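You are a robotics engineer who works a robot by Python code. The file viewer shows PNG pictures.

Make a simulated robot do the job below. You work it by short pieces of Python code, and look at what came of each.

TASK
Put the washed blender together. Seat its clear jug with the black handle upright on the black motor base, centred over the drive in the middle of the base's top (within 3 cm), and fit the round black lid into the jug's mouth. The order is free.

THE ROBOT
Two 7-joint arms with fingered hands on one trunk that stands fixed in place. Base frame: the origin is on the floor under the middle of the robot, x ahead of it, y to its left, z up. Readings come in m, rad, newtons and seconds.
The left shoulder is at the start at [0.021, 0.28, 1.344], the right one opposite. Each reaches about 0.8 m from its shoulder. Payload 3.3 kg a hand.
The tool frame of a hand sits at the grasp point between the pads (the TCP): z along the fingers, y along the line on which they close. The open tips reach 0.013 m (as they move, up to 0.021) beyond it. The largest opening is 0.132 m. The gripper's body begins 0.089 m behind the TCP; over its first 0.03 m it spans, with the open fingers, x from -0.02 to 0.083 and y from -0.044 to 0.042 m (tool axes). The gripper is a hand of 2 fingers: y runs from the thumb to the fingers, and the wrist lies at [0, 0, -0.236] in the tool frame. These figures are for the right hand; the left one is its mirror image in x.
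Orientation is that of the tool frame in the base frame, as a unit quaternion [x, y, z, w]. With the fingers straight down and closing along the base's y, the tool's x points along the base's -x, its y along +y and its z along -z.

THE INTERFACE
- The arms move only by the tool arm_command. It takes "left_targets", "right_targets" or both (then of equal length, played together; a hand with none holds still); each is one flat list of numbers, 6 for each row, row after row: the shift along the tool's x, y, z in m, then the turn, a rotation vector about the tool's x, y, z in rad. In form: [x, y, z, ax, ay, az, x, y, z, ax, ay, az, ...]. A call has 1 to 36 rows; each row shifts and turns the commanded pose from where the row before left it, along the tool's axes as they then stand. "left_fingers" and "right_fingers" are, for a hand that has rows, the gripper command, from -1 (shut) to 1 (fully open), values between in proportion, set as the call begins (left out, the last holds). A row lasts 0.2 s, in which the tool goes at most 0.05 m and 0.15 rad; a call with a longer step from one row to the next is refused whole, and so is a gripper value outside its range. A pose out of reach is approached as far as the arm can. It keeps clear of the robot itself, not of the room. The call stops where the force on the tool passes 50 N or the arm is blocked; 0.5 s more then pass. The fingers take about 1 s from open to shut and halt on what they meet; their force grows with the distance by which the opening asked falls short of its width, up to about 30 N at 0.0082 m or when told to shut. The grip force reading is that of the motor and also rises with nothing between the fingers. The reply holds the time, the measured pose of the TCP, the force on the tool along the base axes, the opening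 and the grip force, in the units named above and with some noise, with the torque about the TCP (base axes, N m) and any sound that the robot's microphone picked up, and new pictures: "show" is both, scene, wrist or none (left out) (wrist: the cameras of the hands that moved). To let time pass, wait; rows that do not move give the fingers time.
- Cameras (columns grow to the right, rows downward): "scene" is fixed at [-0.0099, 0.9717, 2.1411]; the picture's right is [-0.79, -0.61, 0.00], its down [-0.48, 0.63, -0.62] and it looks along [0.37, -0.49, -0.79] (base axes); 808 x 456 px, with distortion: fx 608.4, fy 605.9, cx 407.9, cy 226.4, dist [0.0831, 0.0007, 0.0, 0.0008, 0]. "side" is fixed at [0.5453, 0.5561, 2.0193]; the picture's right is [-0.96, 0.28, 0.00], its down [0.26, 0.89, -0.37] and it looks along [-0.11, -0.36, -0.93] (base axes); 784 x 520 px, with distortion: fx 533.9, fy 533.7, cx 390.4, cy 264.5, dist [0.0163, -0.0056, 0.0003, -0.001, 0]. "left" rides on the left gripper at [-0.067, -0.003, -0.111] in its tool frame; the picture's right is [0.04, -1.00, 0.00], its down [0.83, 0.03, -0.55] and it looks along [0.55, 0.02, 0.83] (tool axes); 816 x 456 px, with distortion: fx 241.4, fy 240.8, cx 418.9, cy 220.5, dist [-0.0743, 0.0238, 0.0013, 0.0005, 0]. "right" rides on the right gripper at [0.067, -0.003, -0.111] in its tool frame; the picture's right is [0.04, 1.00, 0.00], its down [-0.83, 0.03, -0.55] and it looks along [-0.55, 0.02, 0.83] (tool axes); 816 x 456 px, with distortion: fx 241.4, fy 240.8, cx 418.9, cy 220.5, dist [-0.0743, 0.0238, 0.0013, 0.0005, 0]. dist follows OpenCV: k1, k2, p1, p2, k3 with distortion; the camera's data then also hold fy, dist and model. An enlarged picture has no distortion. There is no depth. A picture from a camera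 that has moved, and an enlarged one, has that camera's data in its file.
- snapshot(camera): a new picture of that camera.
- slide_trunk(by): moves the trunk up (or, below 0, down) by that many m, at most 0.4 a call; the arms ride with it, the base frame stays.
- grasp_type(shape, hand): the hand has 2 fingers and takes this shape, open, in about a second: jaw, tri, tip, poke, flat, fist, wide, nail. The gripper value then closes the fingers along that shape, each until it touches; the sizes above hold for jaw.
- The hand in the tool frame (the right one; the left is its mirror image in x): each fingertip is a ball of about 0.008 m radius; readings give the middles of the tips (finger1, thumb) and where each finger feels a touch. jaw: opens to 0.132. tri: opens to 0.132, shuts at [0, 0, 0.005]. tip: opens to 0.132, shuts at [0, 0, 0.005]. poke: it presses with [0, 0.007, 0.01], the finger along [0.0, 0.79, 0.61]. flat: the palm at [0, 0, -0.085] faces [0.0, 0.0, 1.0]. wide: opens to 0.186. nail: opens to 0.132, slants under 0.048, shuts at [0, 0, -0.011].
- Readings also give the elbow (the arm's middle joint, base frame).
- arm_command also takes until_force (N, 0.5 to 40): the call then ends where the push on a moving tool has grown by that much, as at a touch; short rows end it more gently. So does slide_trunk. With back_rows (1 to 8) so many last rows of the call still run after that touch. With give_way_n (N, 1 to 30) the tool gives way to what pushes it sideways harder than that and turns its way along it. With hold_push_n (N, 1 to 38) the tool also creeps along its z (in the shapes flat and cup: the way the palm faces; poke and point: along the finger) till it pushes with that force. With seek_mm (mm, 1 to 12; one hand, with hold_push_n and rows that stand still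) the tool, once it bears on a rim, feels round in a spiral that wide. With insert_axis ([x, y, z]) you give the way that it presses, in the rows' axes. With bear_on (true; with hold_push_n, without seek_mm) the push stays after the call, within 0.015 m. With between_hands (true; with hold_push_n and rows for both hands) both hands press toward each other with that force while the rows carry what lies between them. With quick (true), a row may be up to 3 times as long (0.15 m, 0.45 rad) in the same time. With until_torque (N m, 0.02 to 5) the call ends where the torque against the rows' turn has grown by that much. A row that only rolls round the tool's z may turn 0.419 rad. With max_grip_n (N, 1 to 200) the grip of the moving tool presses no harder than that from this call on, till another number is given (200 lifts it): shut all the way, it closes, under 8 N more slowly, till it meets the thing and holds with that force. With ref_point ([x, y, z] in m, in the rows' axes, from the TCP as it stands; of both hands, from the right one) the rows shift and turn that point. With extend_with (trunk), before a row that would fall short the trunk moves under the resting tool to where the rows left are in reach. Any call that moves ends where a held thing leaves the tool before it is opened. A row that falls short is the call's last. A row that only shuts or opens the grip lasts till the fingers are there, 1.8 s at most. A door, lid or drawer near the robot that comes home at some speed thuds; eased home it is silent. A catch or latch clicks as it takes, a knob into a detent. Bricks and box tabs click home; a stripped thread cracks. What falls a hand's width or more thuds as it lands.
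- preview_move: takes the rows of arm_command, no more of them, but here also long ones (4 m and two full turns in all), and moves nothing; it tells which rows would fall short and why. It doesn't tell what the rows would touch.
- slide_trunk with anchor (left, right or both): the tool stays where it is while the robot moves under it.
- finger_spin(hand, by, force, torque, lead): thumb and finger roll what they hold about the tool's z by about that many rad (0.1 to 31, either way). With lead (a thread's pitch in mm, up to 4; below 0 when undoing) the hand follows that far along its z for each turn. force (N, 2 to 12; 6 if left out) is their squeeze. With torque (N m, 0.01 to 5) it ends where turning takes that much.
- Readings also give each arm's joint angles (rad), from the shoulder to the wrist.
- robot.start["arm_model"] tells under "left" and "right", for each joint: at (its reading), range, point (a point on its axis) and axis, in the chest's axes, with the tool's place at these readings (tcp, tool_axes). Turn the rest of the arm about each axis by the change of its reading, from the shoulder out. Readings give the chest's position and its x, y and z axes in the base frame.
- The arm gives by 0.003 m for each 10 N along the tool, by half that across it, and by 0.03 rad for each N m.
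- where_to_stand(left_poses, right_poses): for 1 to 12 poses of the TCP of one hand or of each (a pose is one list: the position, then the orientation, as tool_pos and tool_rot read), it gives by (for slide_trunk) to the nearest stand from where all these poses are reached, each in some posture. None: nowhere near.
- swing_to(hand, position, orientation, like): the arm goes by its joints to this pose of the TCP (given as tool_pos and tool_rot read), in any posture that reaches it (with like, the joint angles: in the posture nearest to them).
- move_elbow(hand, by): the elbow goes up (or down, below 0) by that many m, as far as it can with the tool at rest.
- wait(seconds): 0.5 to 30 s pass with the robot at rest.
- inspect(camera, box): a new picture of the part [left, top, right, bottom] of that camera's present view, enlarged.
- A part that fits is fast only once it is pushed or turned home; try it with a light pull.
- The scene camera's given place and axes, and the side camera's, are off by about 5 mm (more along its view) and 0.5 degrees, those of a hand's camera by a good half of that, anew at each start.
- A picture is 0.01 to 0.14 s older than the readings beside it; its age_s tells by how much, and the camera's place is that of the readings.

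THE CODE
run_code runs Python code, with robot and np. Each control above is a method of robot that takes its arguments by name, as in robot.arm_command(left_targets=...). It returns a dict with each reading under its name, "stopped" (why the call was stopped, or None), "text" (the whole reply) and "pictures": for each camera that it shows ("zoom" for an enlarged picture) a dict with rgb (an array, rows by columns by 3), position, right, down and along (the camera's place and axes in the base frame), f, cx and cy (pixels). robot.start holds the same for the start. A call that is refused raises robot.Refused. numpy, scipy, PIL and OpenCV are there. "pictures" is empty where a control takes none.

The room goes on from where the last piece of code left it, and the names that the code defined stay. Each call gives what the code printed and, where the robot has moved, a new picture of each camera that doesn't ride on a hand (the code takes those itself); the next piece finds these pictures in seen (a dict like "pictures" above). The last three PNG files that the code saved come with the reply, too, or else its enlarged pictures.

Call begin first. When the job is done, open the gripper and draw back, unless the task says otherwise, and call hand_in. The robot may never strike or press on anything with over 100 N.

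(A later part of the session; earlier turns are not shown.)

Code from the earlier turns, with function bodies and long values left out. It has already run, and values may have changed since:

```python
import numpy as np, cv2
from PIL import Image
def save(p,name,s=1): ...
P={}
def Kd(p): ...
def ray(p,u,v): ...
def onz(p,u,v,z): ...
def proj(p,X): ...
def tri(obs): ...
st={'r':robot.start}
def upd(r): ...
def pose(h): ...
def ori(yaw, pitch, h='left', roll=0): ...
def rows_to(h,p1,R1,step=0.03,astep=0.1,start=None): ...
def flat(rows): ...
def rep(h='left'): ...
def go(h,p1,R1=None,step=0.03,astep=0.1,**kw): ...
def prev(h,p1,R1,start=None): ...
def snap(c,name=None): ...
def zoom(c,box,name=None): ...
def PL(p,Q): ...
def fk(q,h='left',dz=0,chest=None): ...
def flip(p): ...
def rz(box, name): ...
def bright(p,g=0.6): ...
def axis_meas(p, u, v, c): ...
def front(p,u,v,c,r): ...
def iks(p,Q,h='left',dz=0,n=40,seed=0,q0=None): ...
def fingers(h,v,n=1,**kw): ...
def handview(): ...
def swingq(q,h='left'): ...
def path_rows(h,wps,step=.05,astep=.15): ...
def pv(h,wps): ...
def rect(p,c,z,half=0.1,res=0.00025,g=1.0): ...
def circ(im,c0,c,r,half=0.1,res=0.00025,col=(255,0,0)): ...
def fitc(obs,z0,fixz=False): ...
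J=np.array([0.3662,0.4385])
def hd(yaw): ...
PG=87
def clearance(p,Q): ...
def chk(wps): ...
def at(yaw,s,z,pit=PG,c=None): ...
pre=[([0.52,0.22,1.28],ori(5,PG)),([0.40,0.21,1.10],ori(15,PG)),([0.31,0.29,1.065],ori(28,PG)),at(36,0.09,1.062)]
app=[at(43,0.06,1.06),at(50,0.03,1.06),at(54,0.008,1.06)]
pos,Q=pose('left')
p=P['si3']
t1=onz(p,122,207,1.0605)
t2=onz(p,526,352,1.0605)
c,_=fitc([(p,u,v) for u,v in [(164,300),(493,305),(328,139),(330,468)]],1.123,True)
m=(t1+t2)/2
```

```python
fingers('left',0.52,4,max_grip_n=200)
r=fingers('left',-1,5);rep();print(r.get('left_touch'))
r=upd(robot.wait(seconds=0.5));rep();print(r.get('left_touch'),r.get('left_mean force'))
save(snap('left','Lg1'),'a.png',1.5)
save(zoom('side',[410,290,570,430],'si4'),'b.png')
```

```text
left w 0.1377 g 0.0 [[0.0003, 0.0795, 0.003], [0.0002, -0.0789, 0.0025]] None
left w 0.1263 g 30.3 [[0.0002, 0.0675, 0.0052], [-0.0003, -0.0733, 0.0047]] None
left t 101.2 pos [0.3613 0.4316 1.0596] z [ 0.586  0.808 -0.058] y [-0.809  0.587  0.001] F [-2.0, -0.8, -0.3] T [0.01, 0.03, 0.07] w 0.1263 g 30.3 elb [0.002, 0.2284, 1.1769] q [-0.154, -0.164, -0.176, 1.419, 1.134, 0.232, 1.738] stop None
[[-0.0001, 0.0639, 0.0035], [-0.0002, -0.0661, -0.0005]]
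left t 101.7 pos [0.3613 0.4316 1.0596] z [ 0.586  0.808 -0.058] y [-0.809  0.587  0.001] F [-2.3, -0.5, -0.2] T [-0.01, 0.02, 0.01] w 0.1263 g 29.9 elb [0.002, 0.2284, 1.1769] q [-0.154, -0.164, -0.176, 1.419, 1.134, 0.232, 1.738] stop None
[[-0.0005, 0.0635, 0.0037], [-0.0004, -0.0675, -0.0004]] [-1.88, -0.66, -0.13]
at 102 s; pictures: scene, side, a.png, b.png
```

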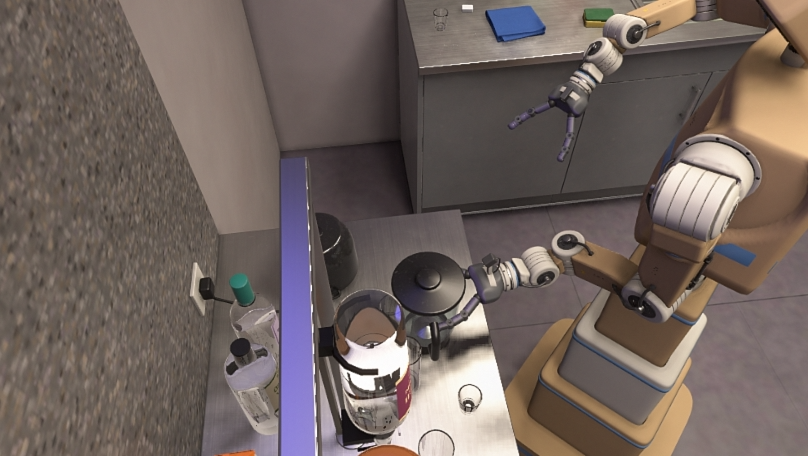

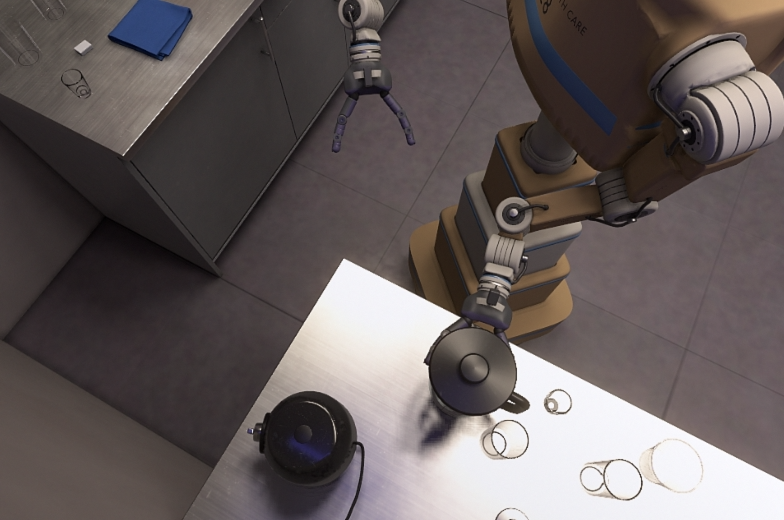

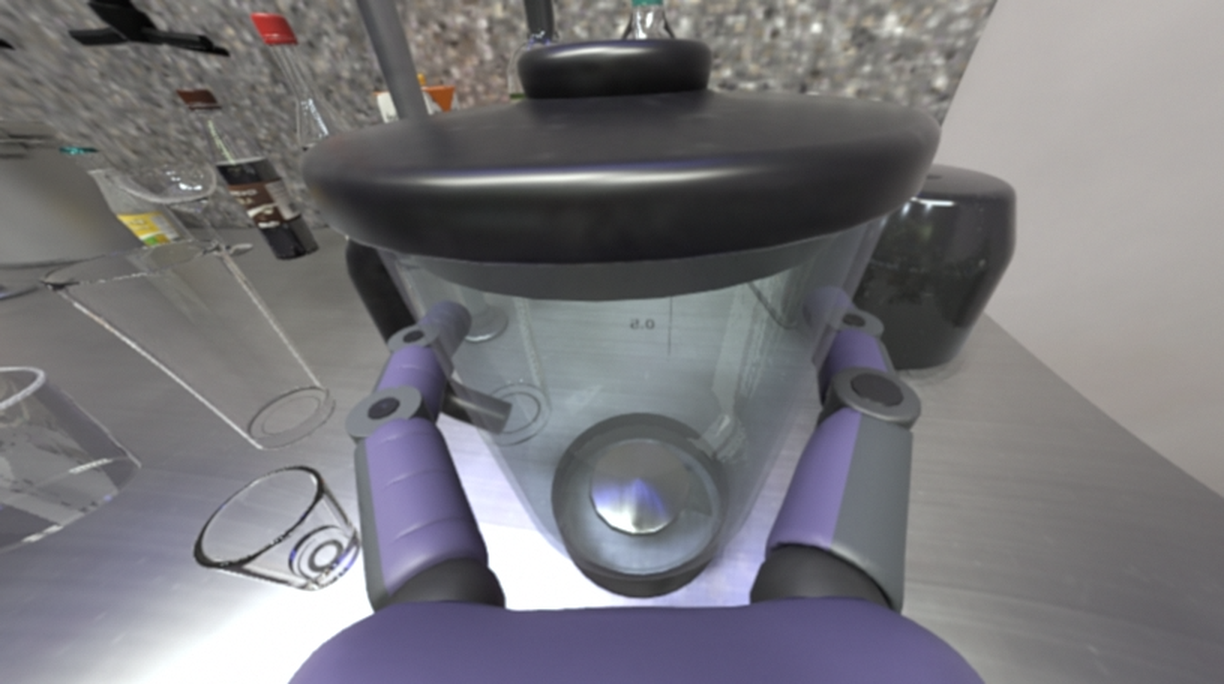

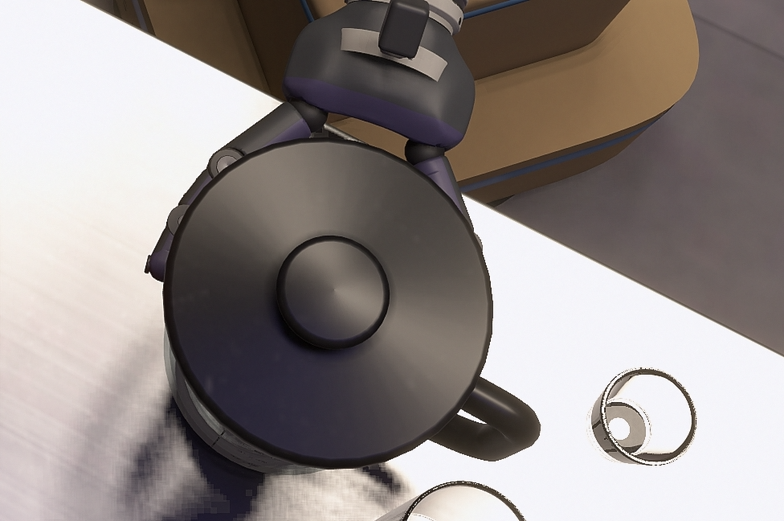

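```python
pg,Qg=pose('left')
print('jug bottom in tool',Qg.inv().apply(np.r_[J,0.908]-pg).round(4))
rz([270,170,560,340],'R9a')
go('left',pg+[0,0,0.018],Qg,step=0.003)
r=upd(robot.wait(seconds=1.5));rep();print(r.get('left_touch'),r.get('left_mean force'))
save(snap('left','Lg2'),'a.png',1.5)
rz([270,170,560,340],'R9b')
Image.fromarray(np.vstack([bright(P['R9a'],.7)['rgb'],bright(P['R9b'],.7)['rgb']])).save('b.png')
```

```text
jug bottom in tool [ 1.509e-01 -1.000e-04  1.730e-02]
left t 104.0 pos [0.3613 0.4327 1.078 ] z [ 0.586  0.808 -0.059] y [-0.809  0.587 -0.001] F [-0.5, 0.2, -8.2] T [-0.12, -0.03, 0.02] w 0.1263 g 30.1 elb [-0.0043, 0.2293, 1.1723] q [-0.182, -0.152, -0.202, 1.536, 1.138, 0.187, 1.663] stop None
left t 105.5 pos [0.3612 0.4327 1.0779] z [ 0.589  0.806 -0.058] y [-0.808  0.59  -0.002] F [1.0, -1.1, -7.4] T [-0.09, -0.01, 0.03] w 0.1263 g 29.9 elb [-0.0043, 0.2293, 1.1723] q [-0.182, -0.152, -0.202, 1.536, 1.138, 0.187, 1.663] stop None
[[-0.0002, 0.0641, 0.005], [0.0006, -0.0684, -0.0007]] [0.12, 0.04, -8.4]
at 106 s; pictures: scene, side, a.png, b.png
```

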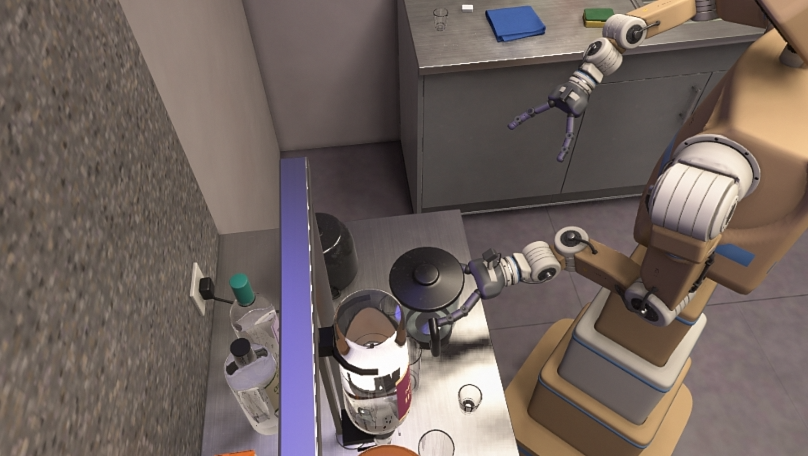

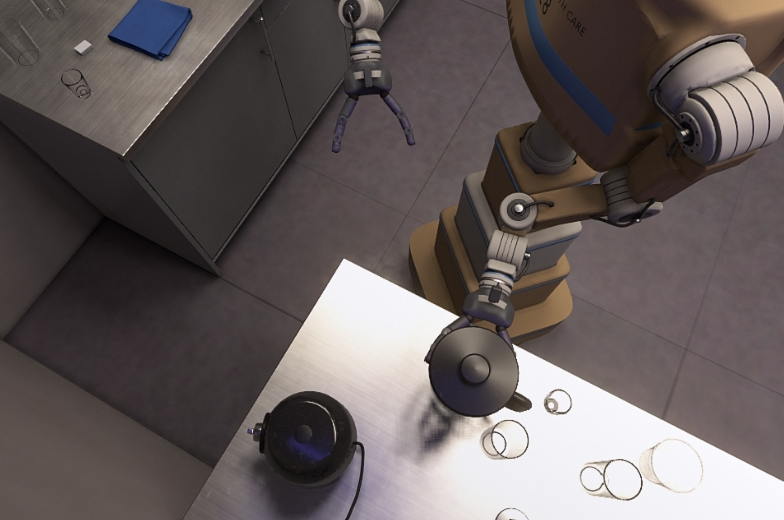

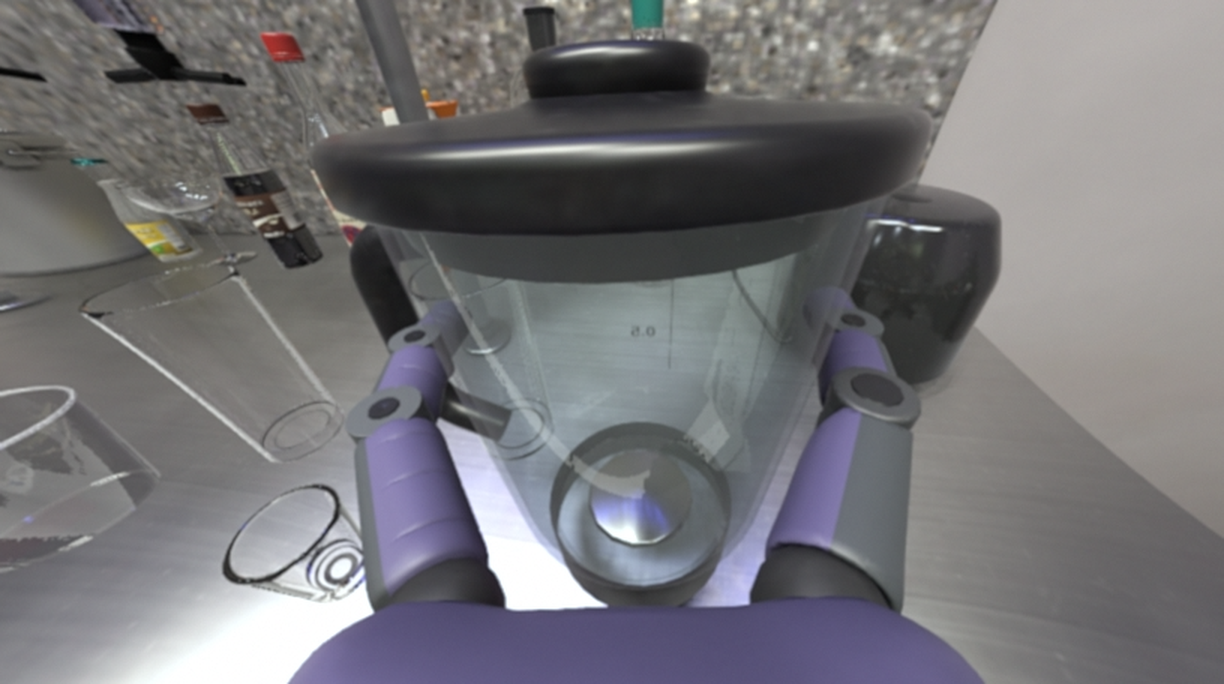

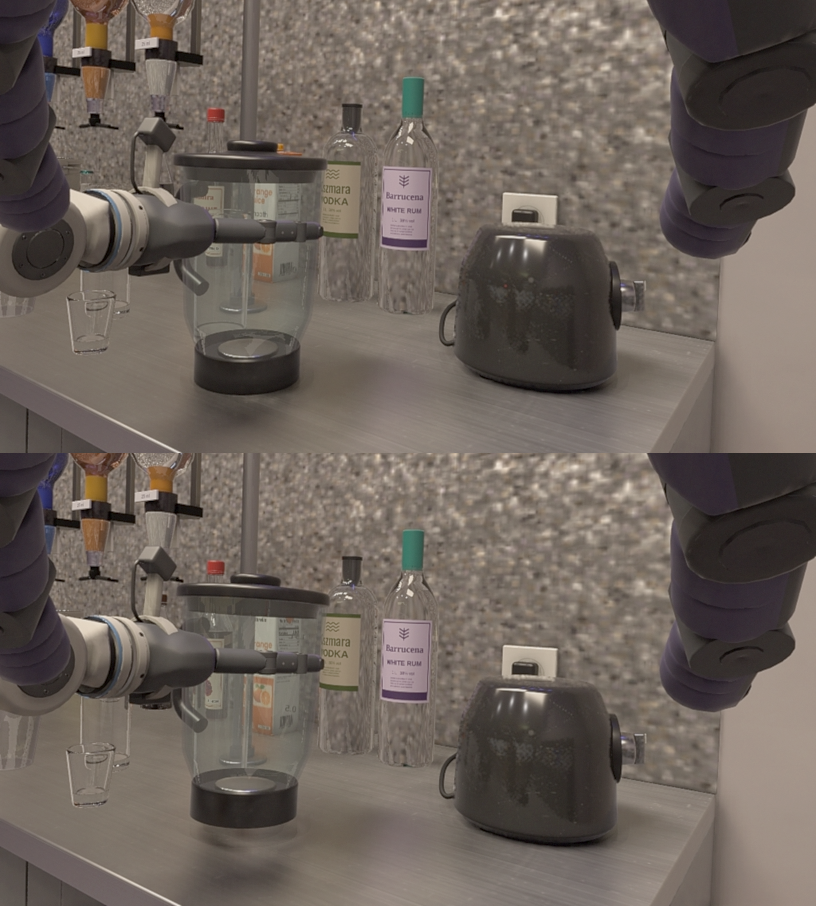

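```python
B=np.array([0.666,0.446])
way=[([pg[0]+0.004,pg[1],1.15],Qg),([0.45,0.41,1.25],ori(37,PG)),at(20,0.004,1.25,c=B)]
r=pv('left',way+[at(20,0.004,1.2,c=B)])
if 'every row' in r['text']:
    for p_,Q in way:
        r=go('left',p_,Q,step=0.012,astep=0.03)
        if r['stopped'] or r['left_gripper_width']<0.12: break
    r=upd(robot.wait(seconds=1));print(r.get('left_touch'),r.get('left_mean force'))
    save(snap('left','Lg3'),'a.png',1.5)
    save(bright(rz([380,130,560,320],'R10'),.7),'b.png')
```

```text
7 every row is in reach
left fingertips at the last pose, as now bent (base frame): [[0.645, 0.511, 1.201], [0.693, 0.379, 1.2]]
left t 107.3 pos [0.3664 0.4296 1.1509] z [ 0.582  0.812 -0.056] y [-0.813  0.583  0.003] F [0.4, -0.9, -9.0] T [-0.13, 0.0, 0.0] w 0.1259 g 30.2 elb [-0.0102, 0.235, 1.1748] q [-0.197, -0.131, -0.286, 1.864, 1.196, 0.063, 1.375] stop None
left t 110.0 pos [0.4494 0.4106 1.2497] z [ 0.8    0.598 -0.054] y [-0.599  0.801 -0.   ] F [0.4, 0.5, -7.6] T [-0.13, -0.02, -0.04] w 0.1262 g 30.5 elb [0.0283, 0.2793, 1.1667] q [-0.051, 0.01, -0.302, 2.162, 1.037, -0.347, 1.112] stop None
left t 114.7 pos [0.6621 0.4464 1.2499] z [ 0.939  0.341 -0.054] y [-0.341  0.94   0.002] F [0.3, -0.6, -9.1] T [-0.07, -0.01, -0.03] w 0.1263 g 30.1 elb [0.1732, 0.3583, 1.2225] q [0.464, 0.278, -0.147, 1.377, 0.351, -0.391, 1.78] stop None
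[[-0.0003, 0.0636, 0.0065], [-0.0002, -0.0682, 0.0004]] [-0.09, -0.05, -7.98]
at 116 s; pictures: scene, side, a.png, b.png
```

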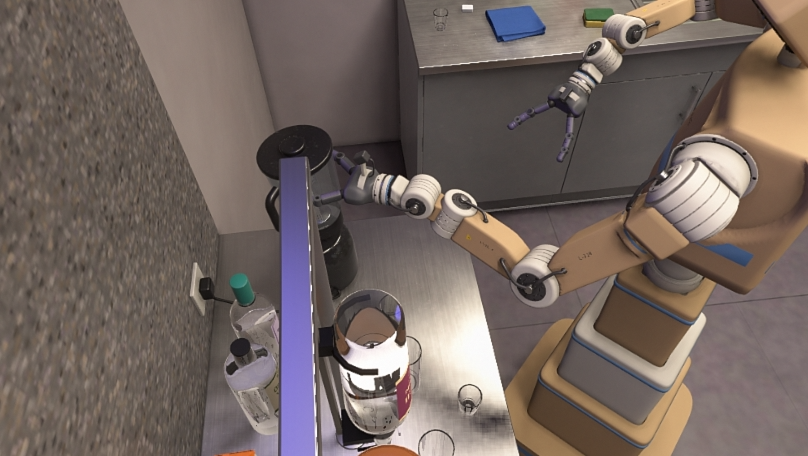

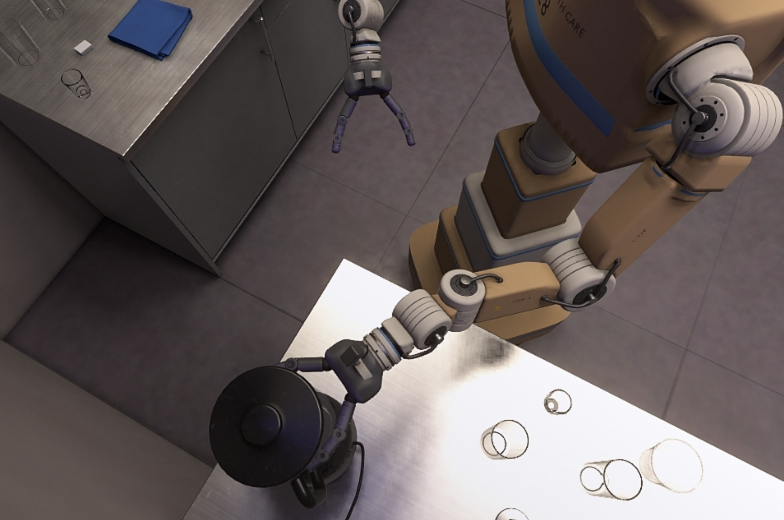

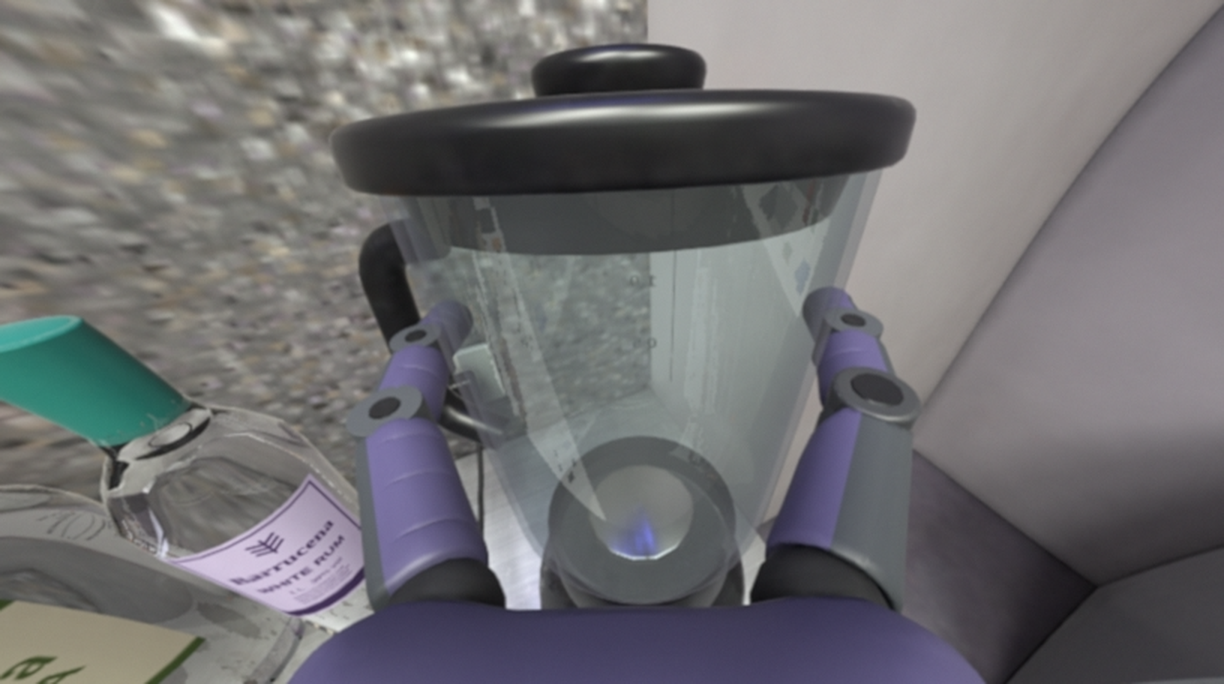

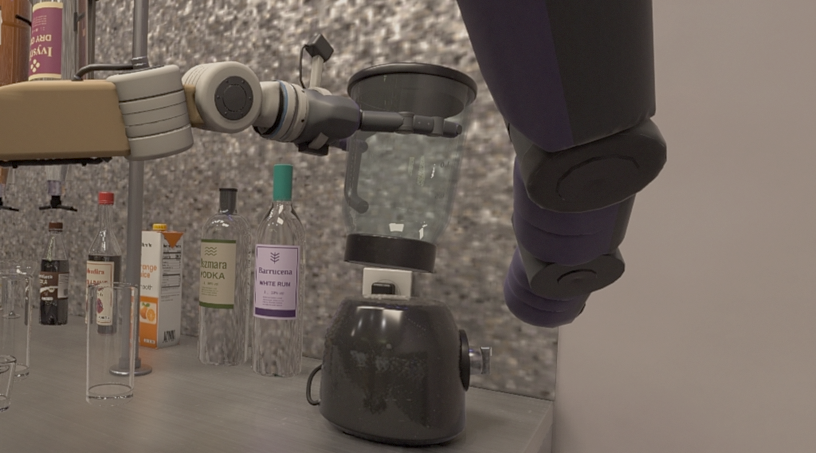

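```python
p_,Q=at(20,0.008,1.228,pit=PG+7,c=B)
go('left',p_,Q,step=0.006,astep=0.03)
save(bright(rz([420,140,540,300],'R11'),.7),'b.png')
save(snap('left','Lg4'),'a.png',1.5)
save(zoom('scene',[240,115,400,305],'sc5'),'c.png')
```

```text
left t 117.2 pos [0.6592 0.4434 1.2278] z [0.936 0.346 0.07 ] y [-0.347  0.938 -0.002] F [0.8, 0.3, -9.1] T [-0.09, 0.03, 0.03] w 0.1262 g 30.1 elb [0.1658, 0.3446, 1.2158] q [0.443, 0.232, -0.166, 1.222, 0.415, -0.098, 1.803] stop None
at 117 s; pictures: scene, side, b.png, a.png, c.png
```

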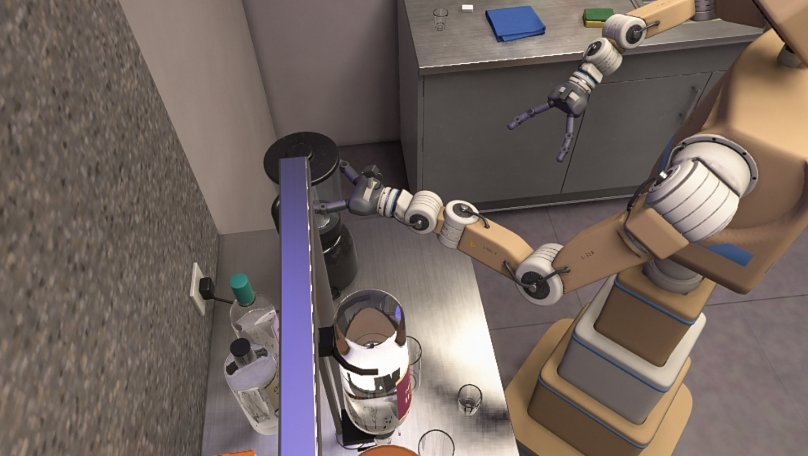

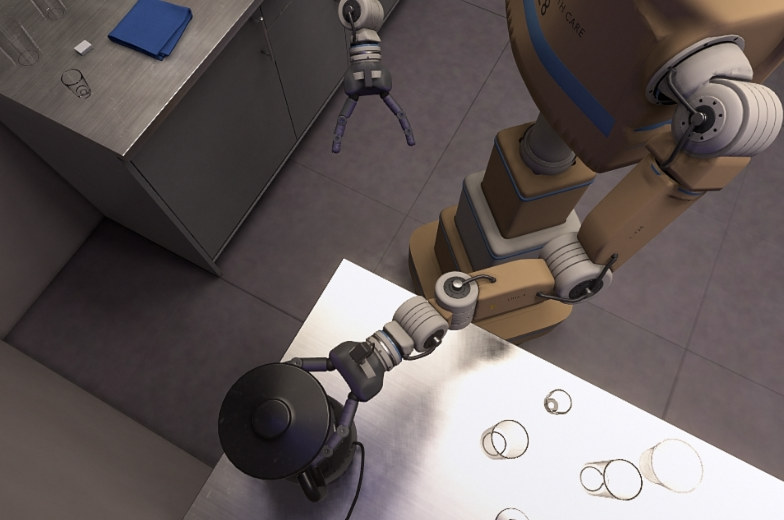

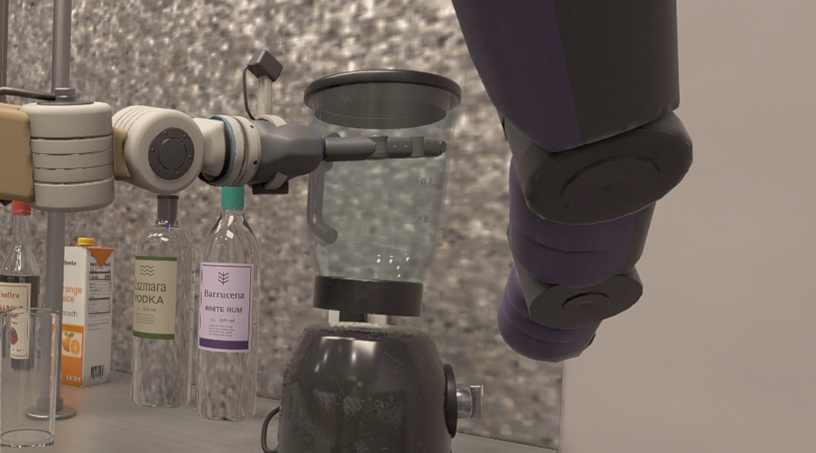

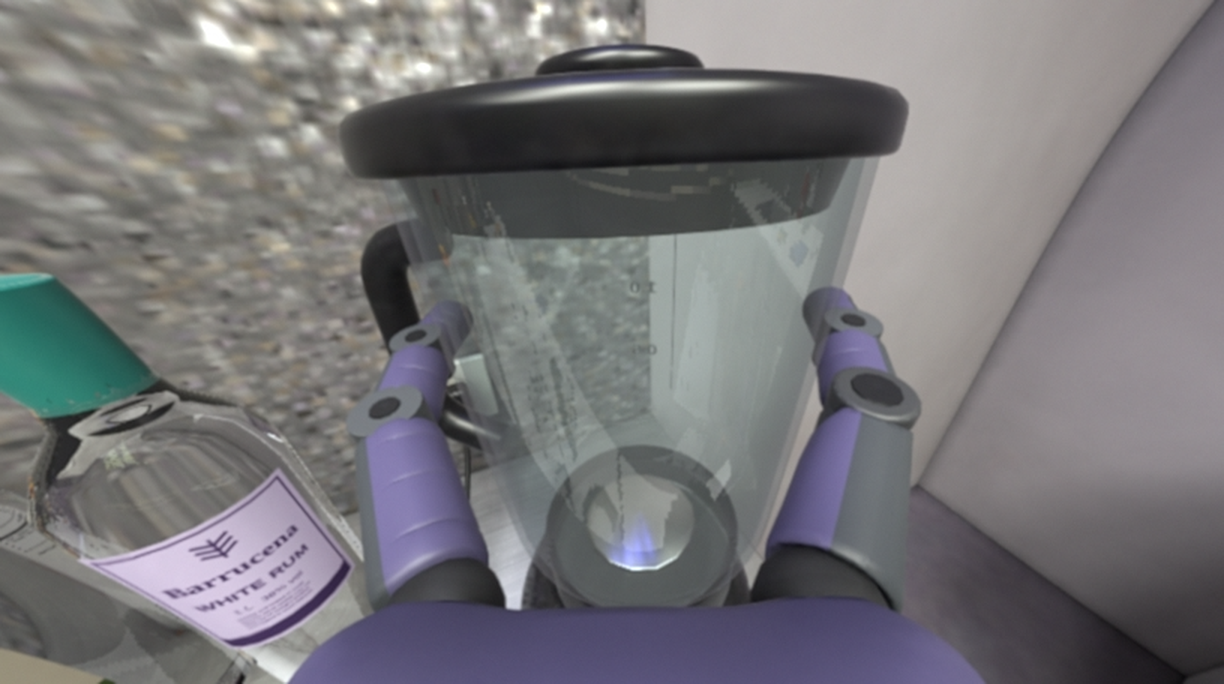

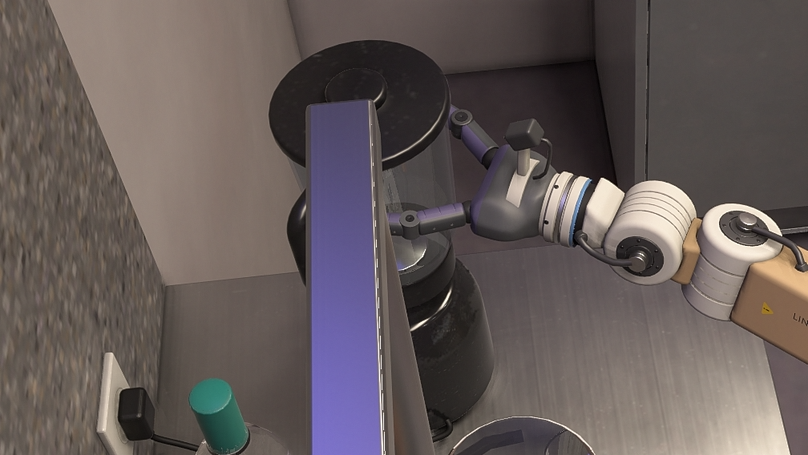

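```python
p_,Q=at(20,0.009,1.222,pit=PG+9.5,c=B)
go('left',p_,Q,step=0.006,astep=0.03)
r=go('left',[p_[0],p_[1],1.195],Q,step=0.002,until_force=7)
r=upd(robot.wait(seconds=0.5));rep();print(r.get('left_mean force'))
save(bright(rz([430,150,500,290],'R12'),.7),'b.png')
save(bright(rz([425,215,510,270],'R12b'),.6),'c.png')
save(snap('left','Lg5'),'a.png',1.5)
```

```text
left t 118.1 pos [0.6563 0.4409 1.2226] z [0.934 0.338 0.113] y [-0.34   0.94  -0.003] F [-0.6, -0.5, -8.3] T [-0.13, 0.07, 0.0] w 0.1258 g 29.8 elb [0.1652, 0.3414, 1.214] q [0.438, 0.227, -0.166, 1.171, 0.419, -0.005, 1.82] stop None
left t 120.6 pos [0.6584 0.4422 1.2091] z [0.936 0.334 0.113] y [-0.336  0.942 -0.001] F [-0.1, -0.2, -2.4] T [-0.04, 0.0, 0.03] w 0.1258 g 29.9 elb [0.1721, 0.3425, 1.2186] q [0.454, 0.216, -0.157, 1.1, 0.414, 0.052, 1.831] stop stopped in row 10 (left hand): the force on the tool changed by as much as was asked; the commanded pose now lies on the row's line, as far along as the tool got
left t 121.1 pos [0.6584 0.4421 1.2091] z [0.934 0.337 0.114] y [-0.339  0.941 -0.001] F [-0.4, 0.9, -3.8] T [-0.09, 0.01, 0.01] w 0.1258 g 30.4 elb [0.1721, 0.3425, 1.2186] q [0.454, 0.215, -0.159, 1.1, 0.415, 0.052, 1.829] stop None
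[0.57, 0.3, -3.82]
at 121 s; pictures: scene, side, b.png, c.png, a.png
```

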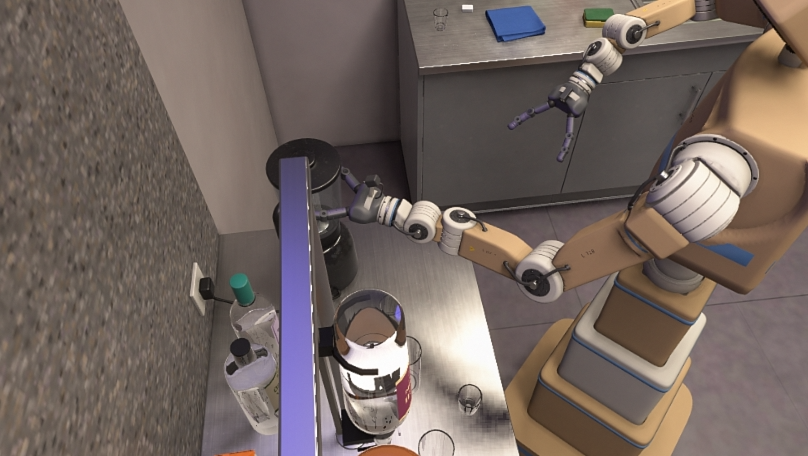

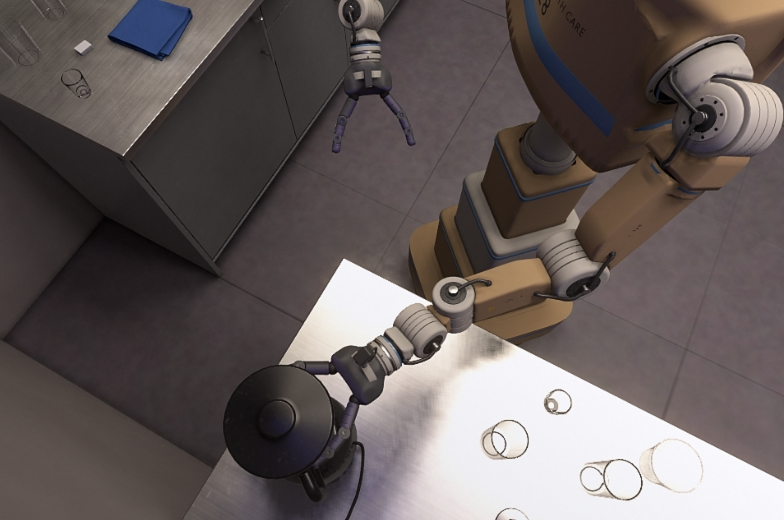

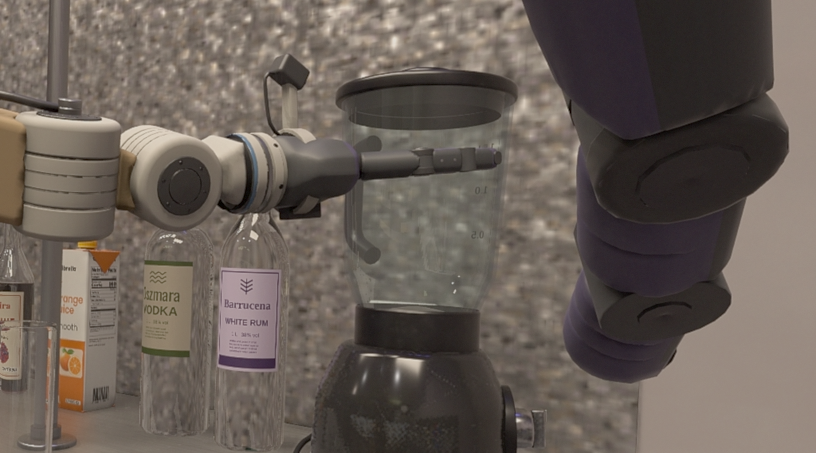

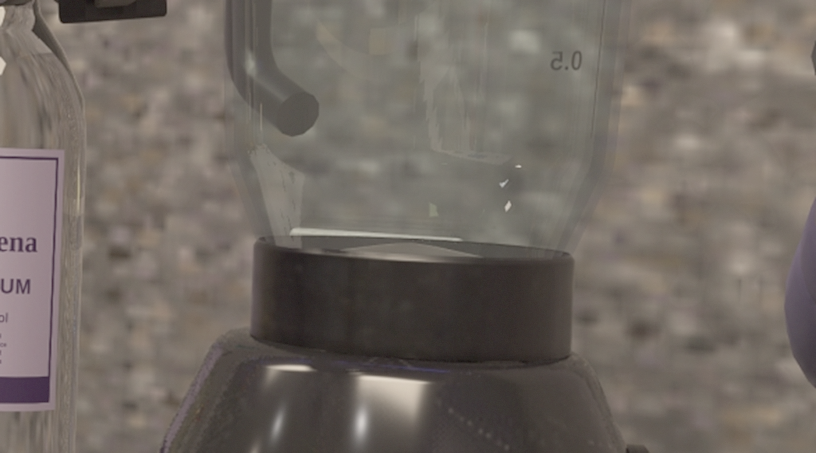

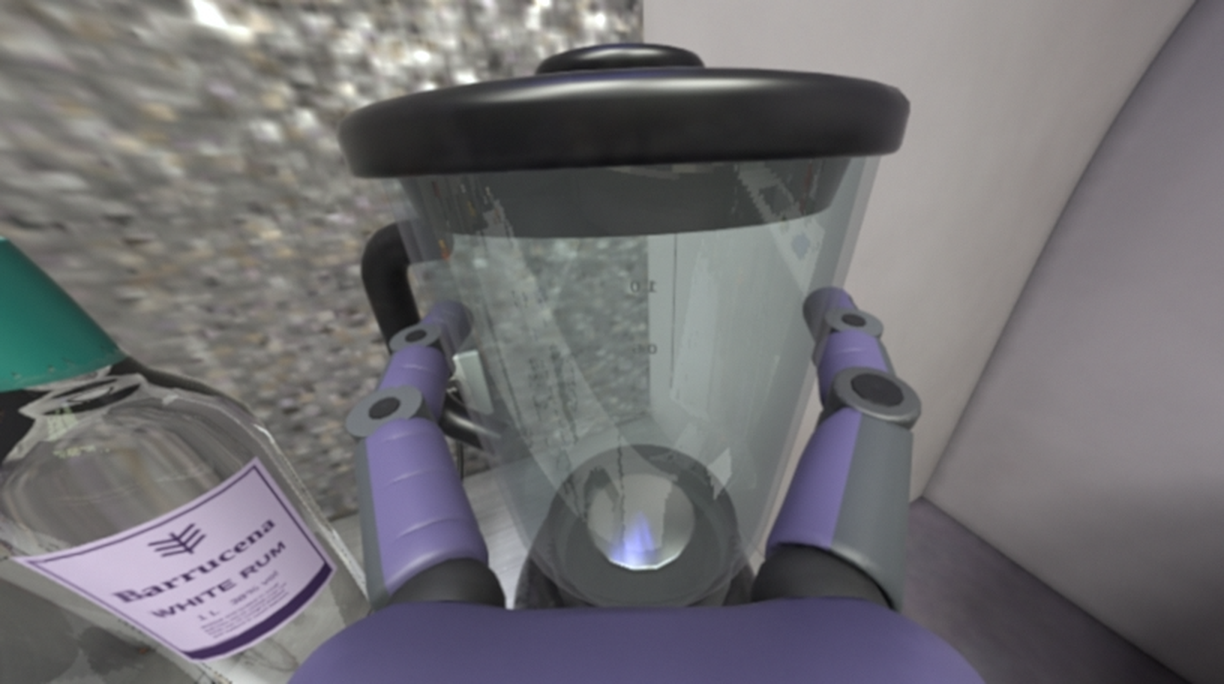

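```python
pos,Q=pose('left')
upd(robot.arm_command(left_targets=list(map(float,Q.inv().apply([0,0,-0.001])))+[0.,0,0]+[0.]*18));rep()
fingers('left',0.5,4);rep()
fingers('left',1,5);rep()
save(bright(rz([425,215,510,270],'R13b'),.6),'c.png')
save(snap('left','Lg6'),'a.png',1.5)
```

```text
left t 121.9 pos [0.6583 0.4421 1.209 ] z [0.934 0.337 0.116] y [-0.339  0.941 -0.002] F [1.1, -0.1, -1.6] T [-0.05, 0.02, -0.02] w 0.1258 g 30.2 elb [0.1721, 0.3425, 1.2186] q [0.454, 0.215, -0.157, 1.098, 0.414, 0.056, 1.831] stop None
left w 0.1361 g 0.0 [[0.0003, 0.0784, 0.0042], [-0.0002, -0.0782, 0.0025]] None
left t 125.0 pos [0.6582 0.4426 1.2103] z [0.934 0.337 0.115] y [-0.339  0.941  0.001] F [0.4, -0.5, -0.7] T [-0.01, 0.01, -0.02] w 0.1361 g 0.0 elb [0.1721, 0.3425, 1.2186] q [0.454, 0.215, -0.157, 1.091, 0.414, 0.061, 1.831] stop None
left w 0.1858 g 0.0 [[-0.0002, 0.1019, -0.0132], [-0.0001, -0.1026, -0.0153]] None
left t 126.6 pos [0.6579 0.4427 1.2104] z [0.93  0.348 0.116] y [-0.35   0.937  0.001] F [-0.3, 0.5, 0.8] T [0.0, -0.01, 0.03] w 0.1858 g 0.0 elb [0.1706, 0.3373, 1.2137] q [0.456, 0.209, -0.157, 1.091, 0.422, 0.059, 1.824] stop None
at 127 s; pictures: scene, side, c.png, a.png
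```

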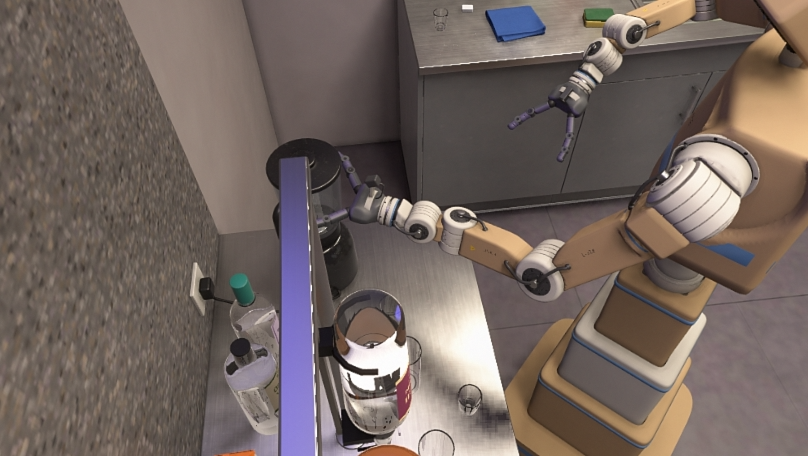

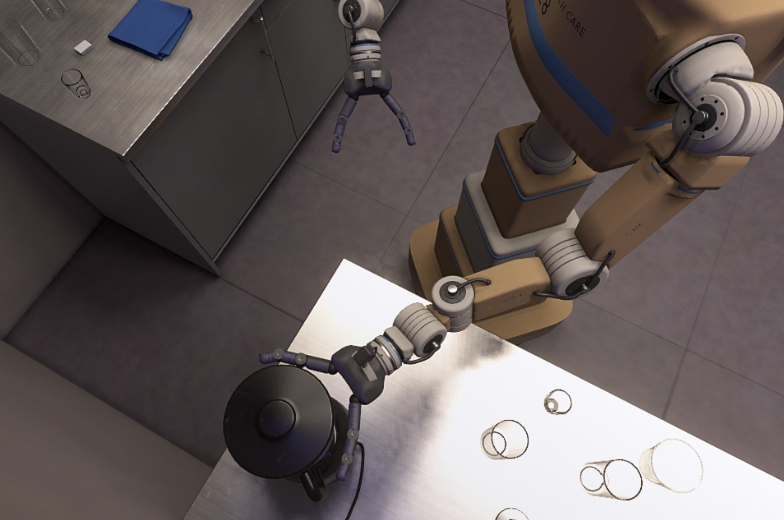

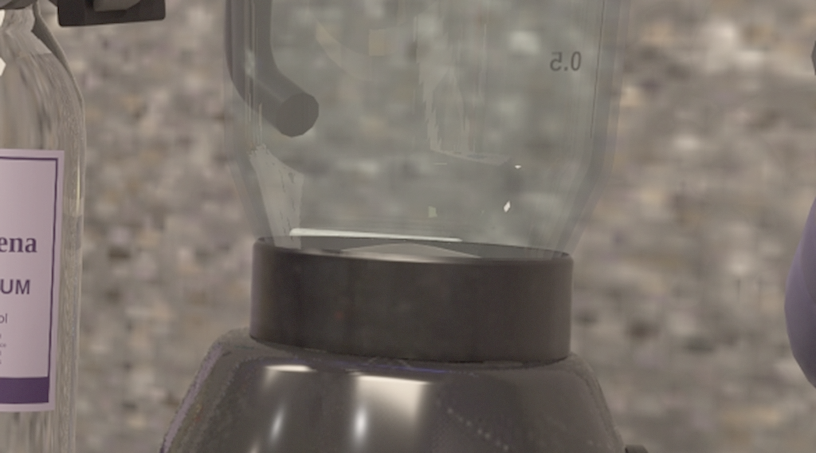

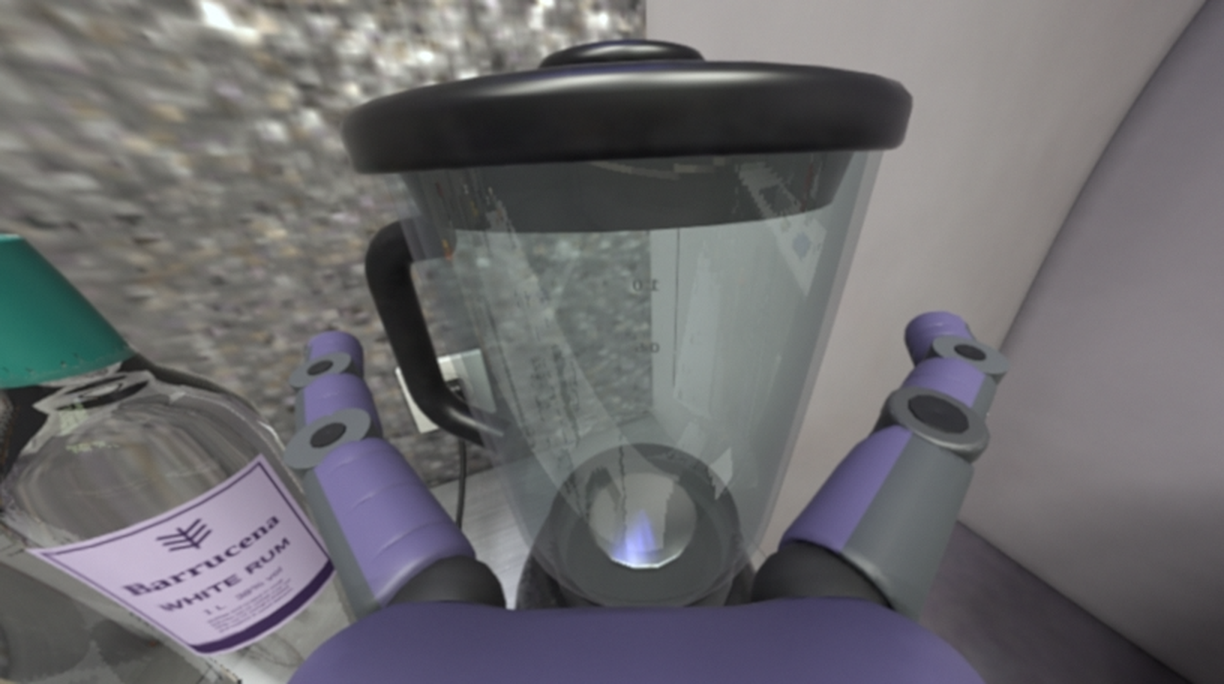

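```python
pos,Q=pose('left')
go('left',[*(pos[:2]-0.10*hd(20)),pos[2]],Q,step=0.012)
go('left',[0.45,0.36,1.22],ori(20,102),step=0.02)
r=upd(robot.wait(seconds=3))
save(bright(zoom('left',[330,110,520,400],'Lf'),.7),'a.png')
save(bright(rz([430,150,500,290],'Rf'),.7),'b.png')
p=zoom('side',[200,350,380,500],'sif');save(p,'c.png')
```

```text
left t 128.9 pos [0.5636 0.41   1.2095] z [0.932 0.345 0.115] y [-0.347  0.938  0.001] F [1.1, -0.2, 0.3] T [-0.05, -0.01, 0.0] w 0.1858 g 0.1 elb [0.0749, 0.3334, 1.1809] q [0.098, 0.201, -0.171, 1.606, 0.524, -0.075, 1.707] stop None
left t 130.7 pos [0.4499 0.3586 1.2209] z [0.92  0.334 0.205] y [-0.342  0.94   0.001] F [0.4, 0.3, 0.4] T [0.03, -0.03, 0.02] w 0.1858 g 0.2 elb [-0.0268, 0.3156, 1.1748] q [-0.257, 0.155, -0.286, 1.951, 0.67, 0.094, 1.573] stop None
at 134 s; pictures: scene, side, a.png, b.png, c.png
```

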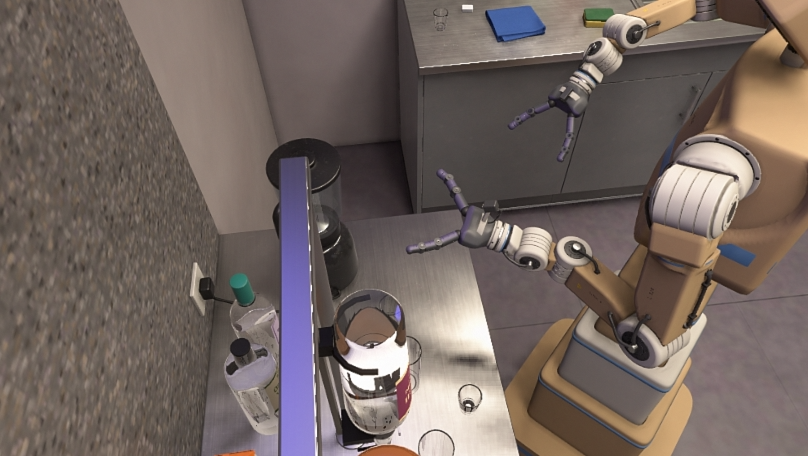

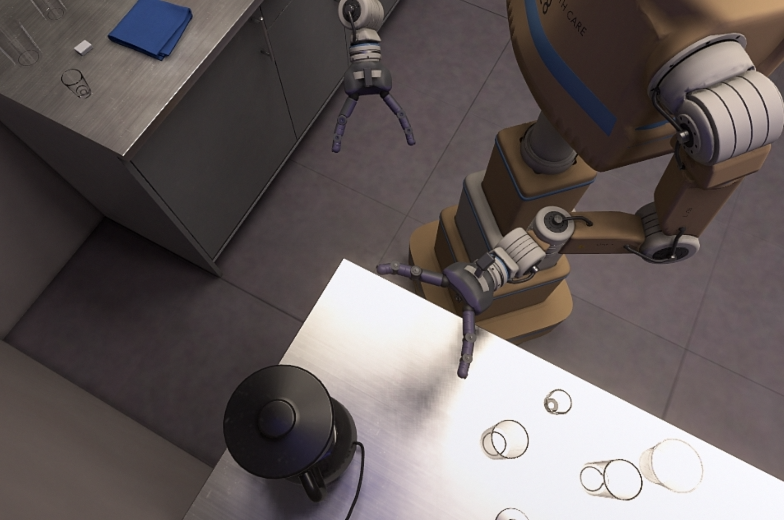

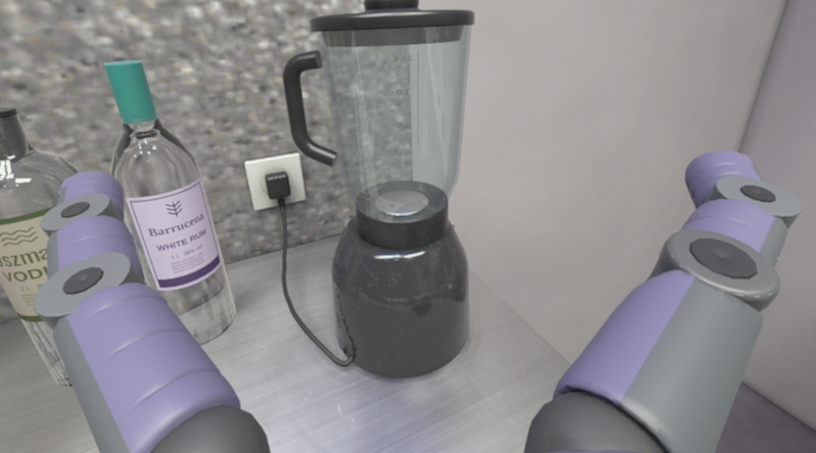

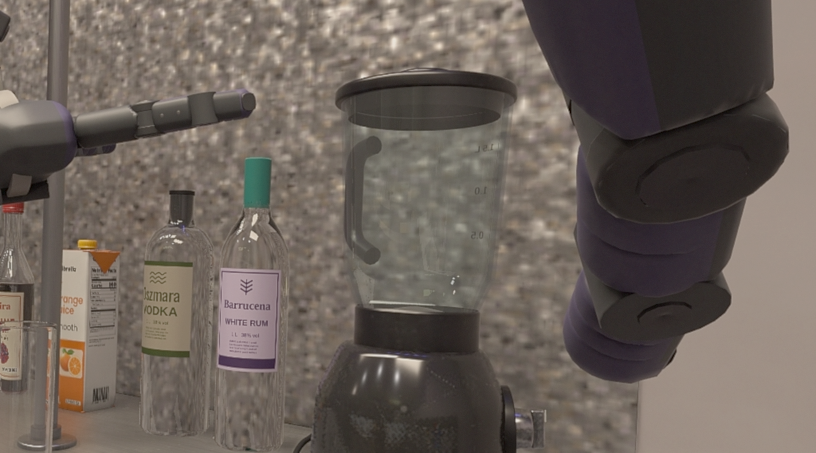

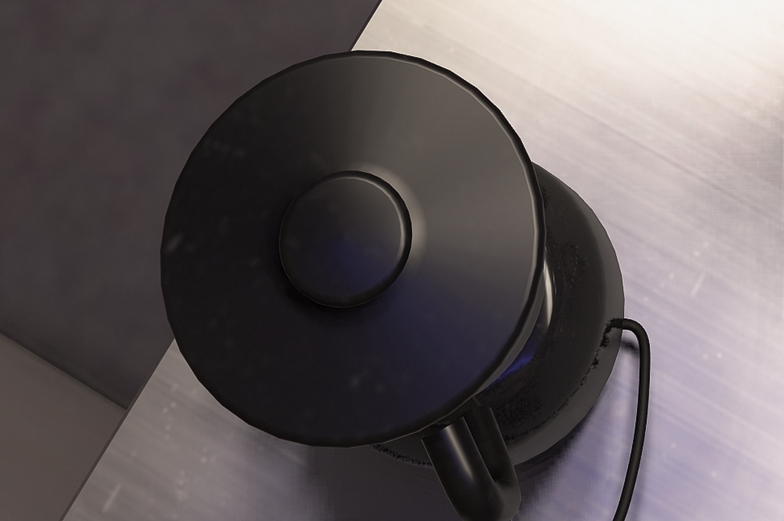

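```python
c,_=fitc([(P['sif'],u,v) for u,v in [(161,260),(546,235),(365,51),(335,447)]],1.273,True)
d=onz(P['side_base'],363,257,1.058);print('lid centre',c,'drive',d.round(4),'offset',np.linalg.norm(c[:2]-d[:2]).round(4))
go('left',[0.38,0.31,1.20],ori(20,95),step=0.02)
r=upd(robot.wait(seconds=2))
save(bright(zoom('left',[370,90,480,180],'Lf2'),.7),'a.png')
```

```text
lid centre [0.667  0.4401 0.0742 1.273 ] drive [0.6682 0.442  1.058 ] offset 0.0022
left t 135.7 pos [0.3817 0.3109 1.1996] z [0.937 0.337 0.087] y [-0.339  0.941  0.004] F [-1.1, 0.2, 0.2] T [-0.01, 0.0, 0.0] w 0.1858 g 0.1 elb [-0.0907, 0.2915, 1.1902] q [-0.478, 0.084, -0.436, 2.131, 0.749, 0.112, 1.412] stop None
at 138 s; pictures: scene, side, a.png
```

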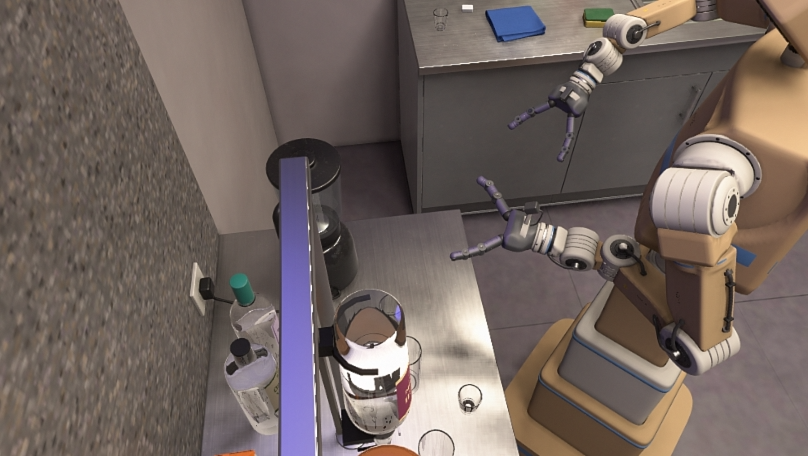

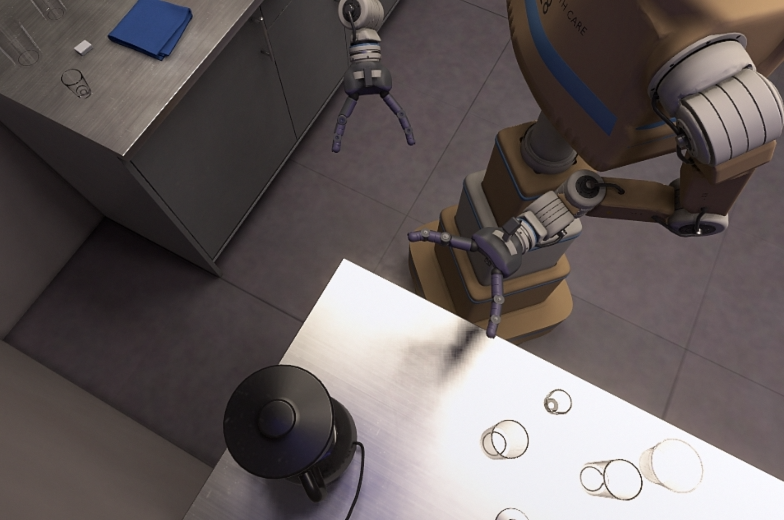

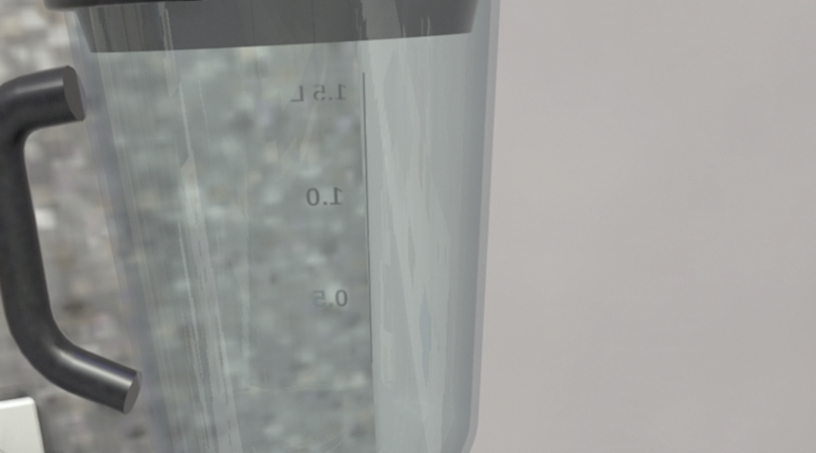

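Request:
hand_in()

```text
Handed in.
```

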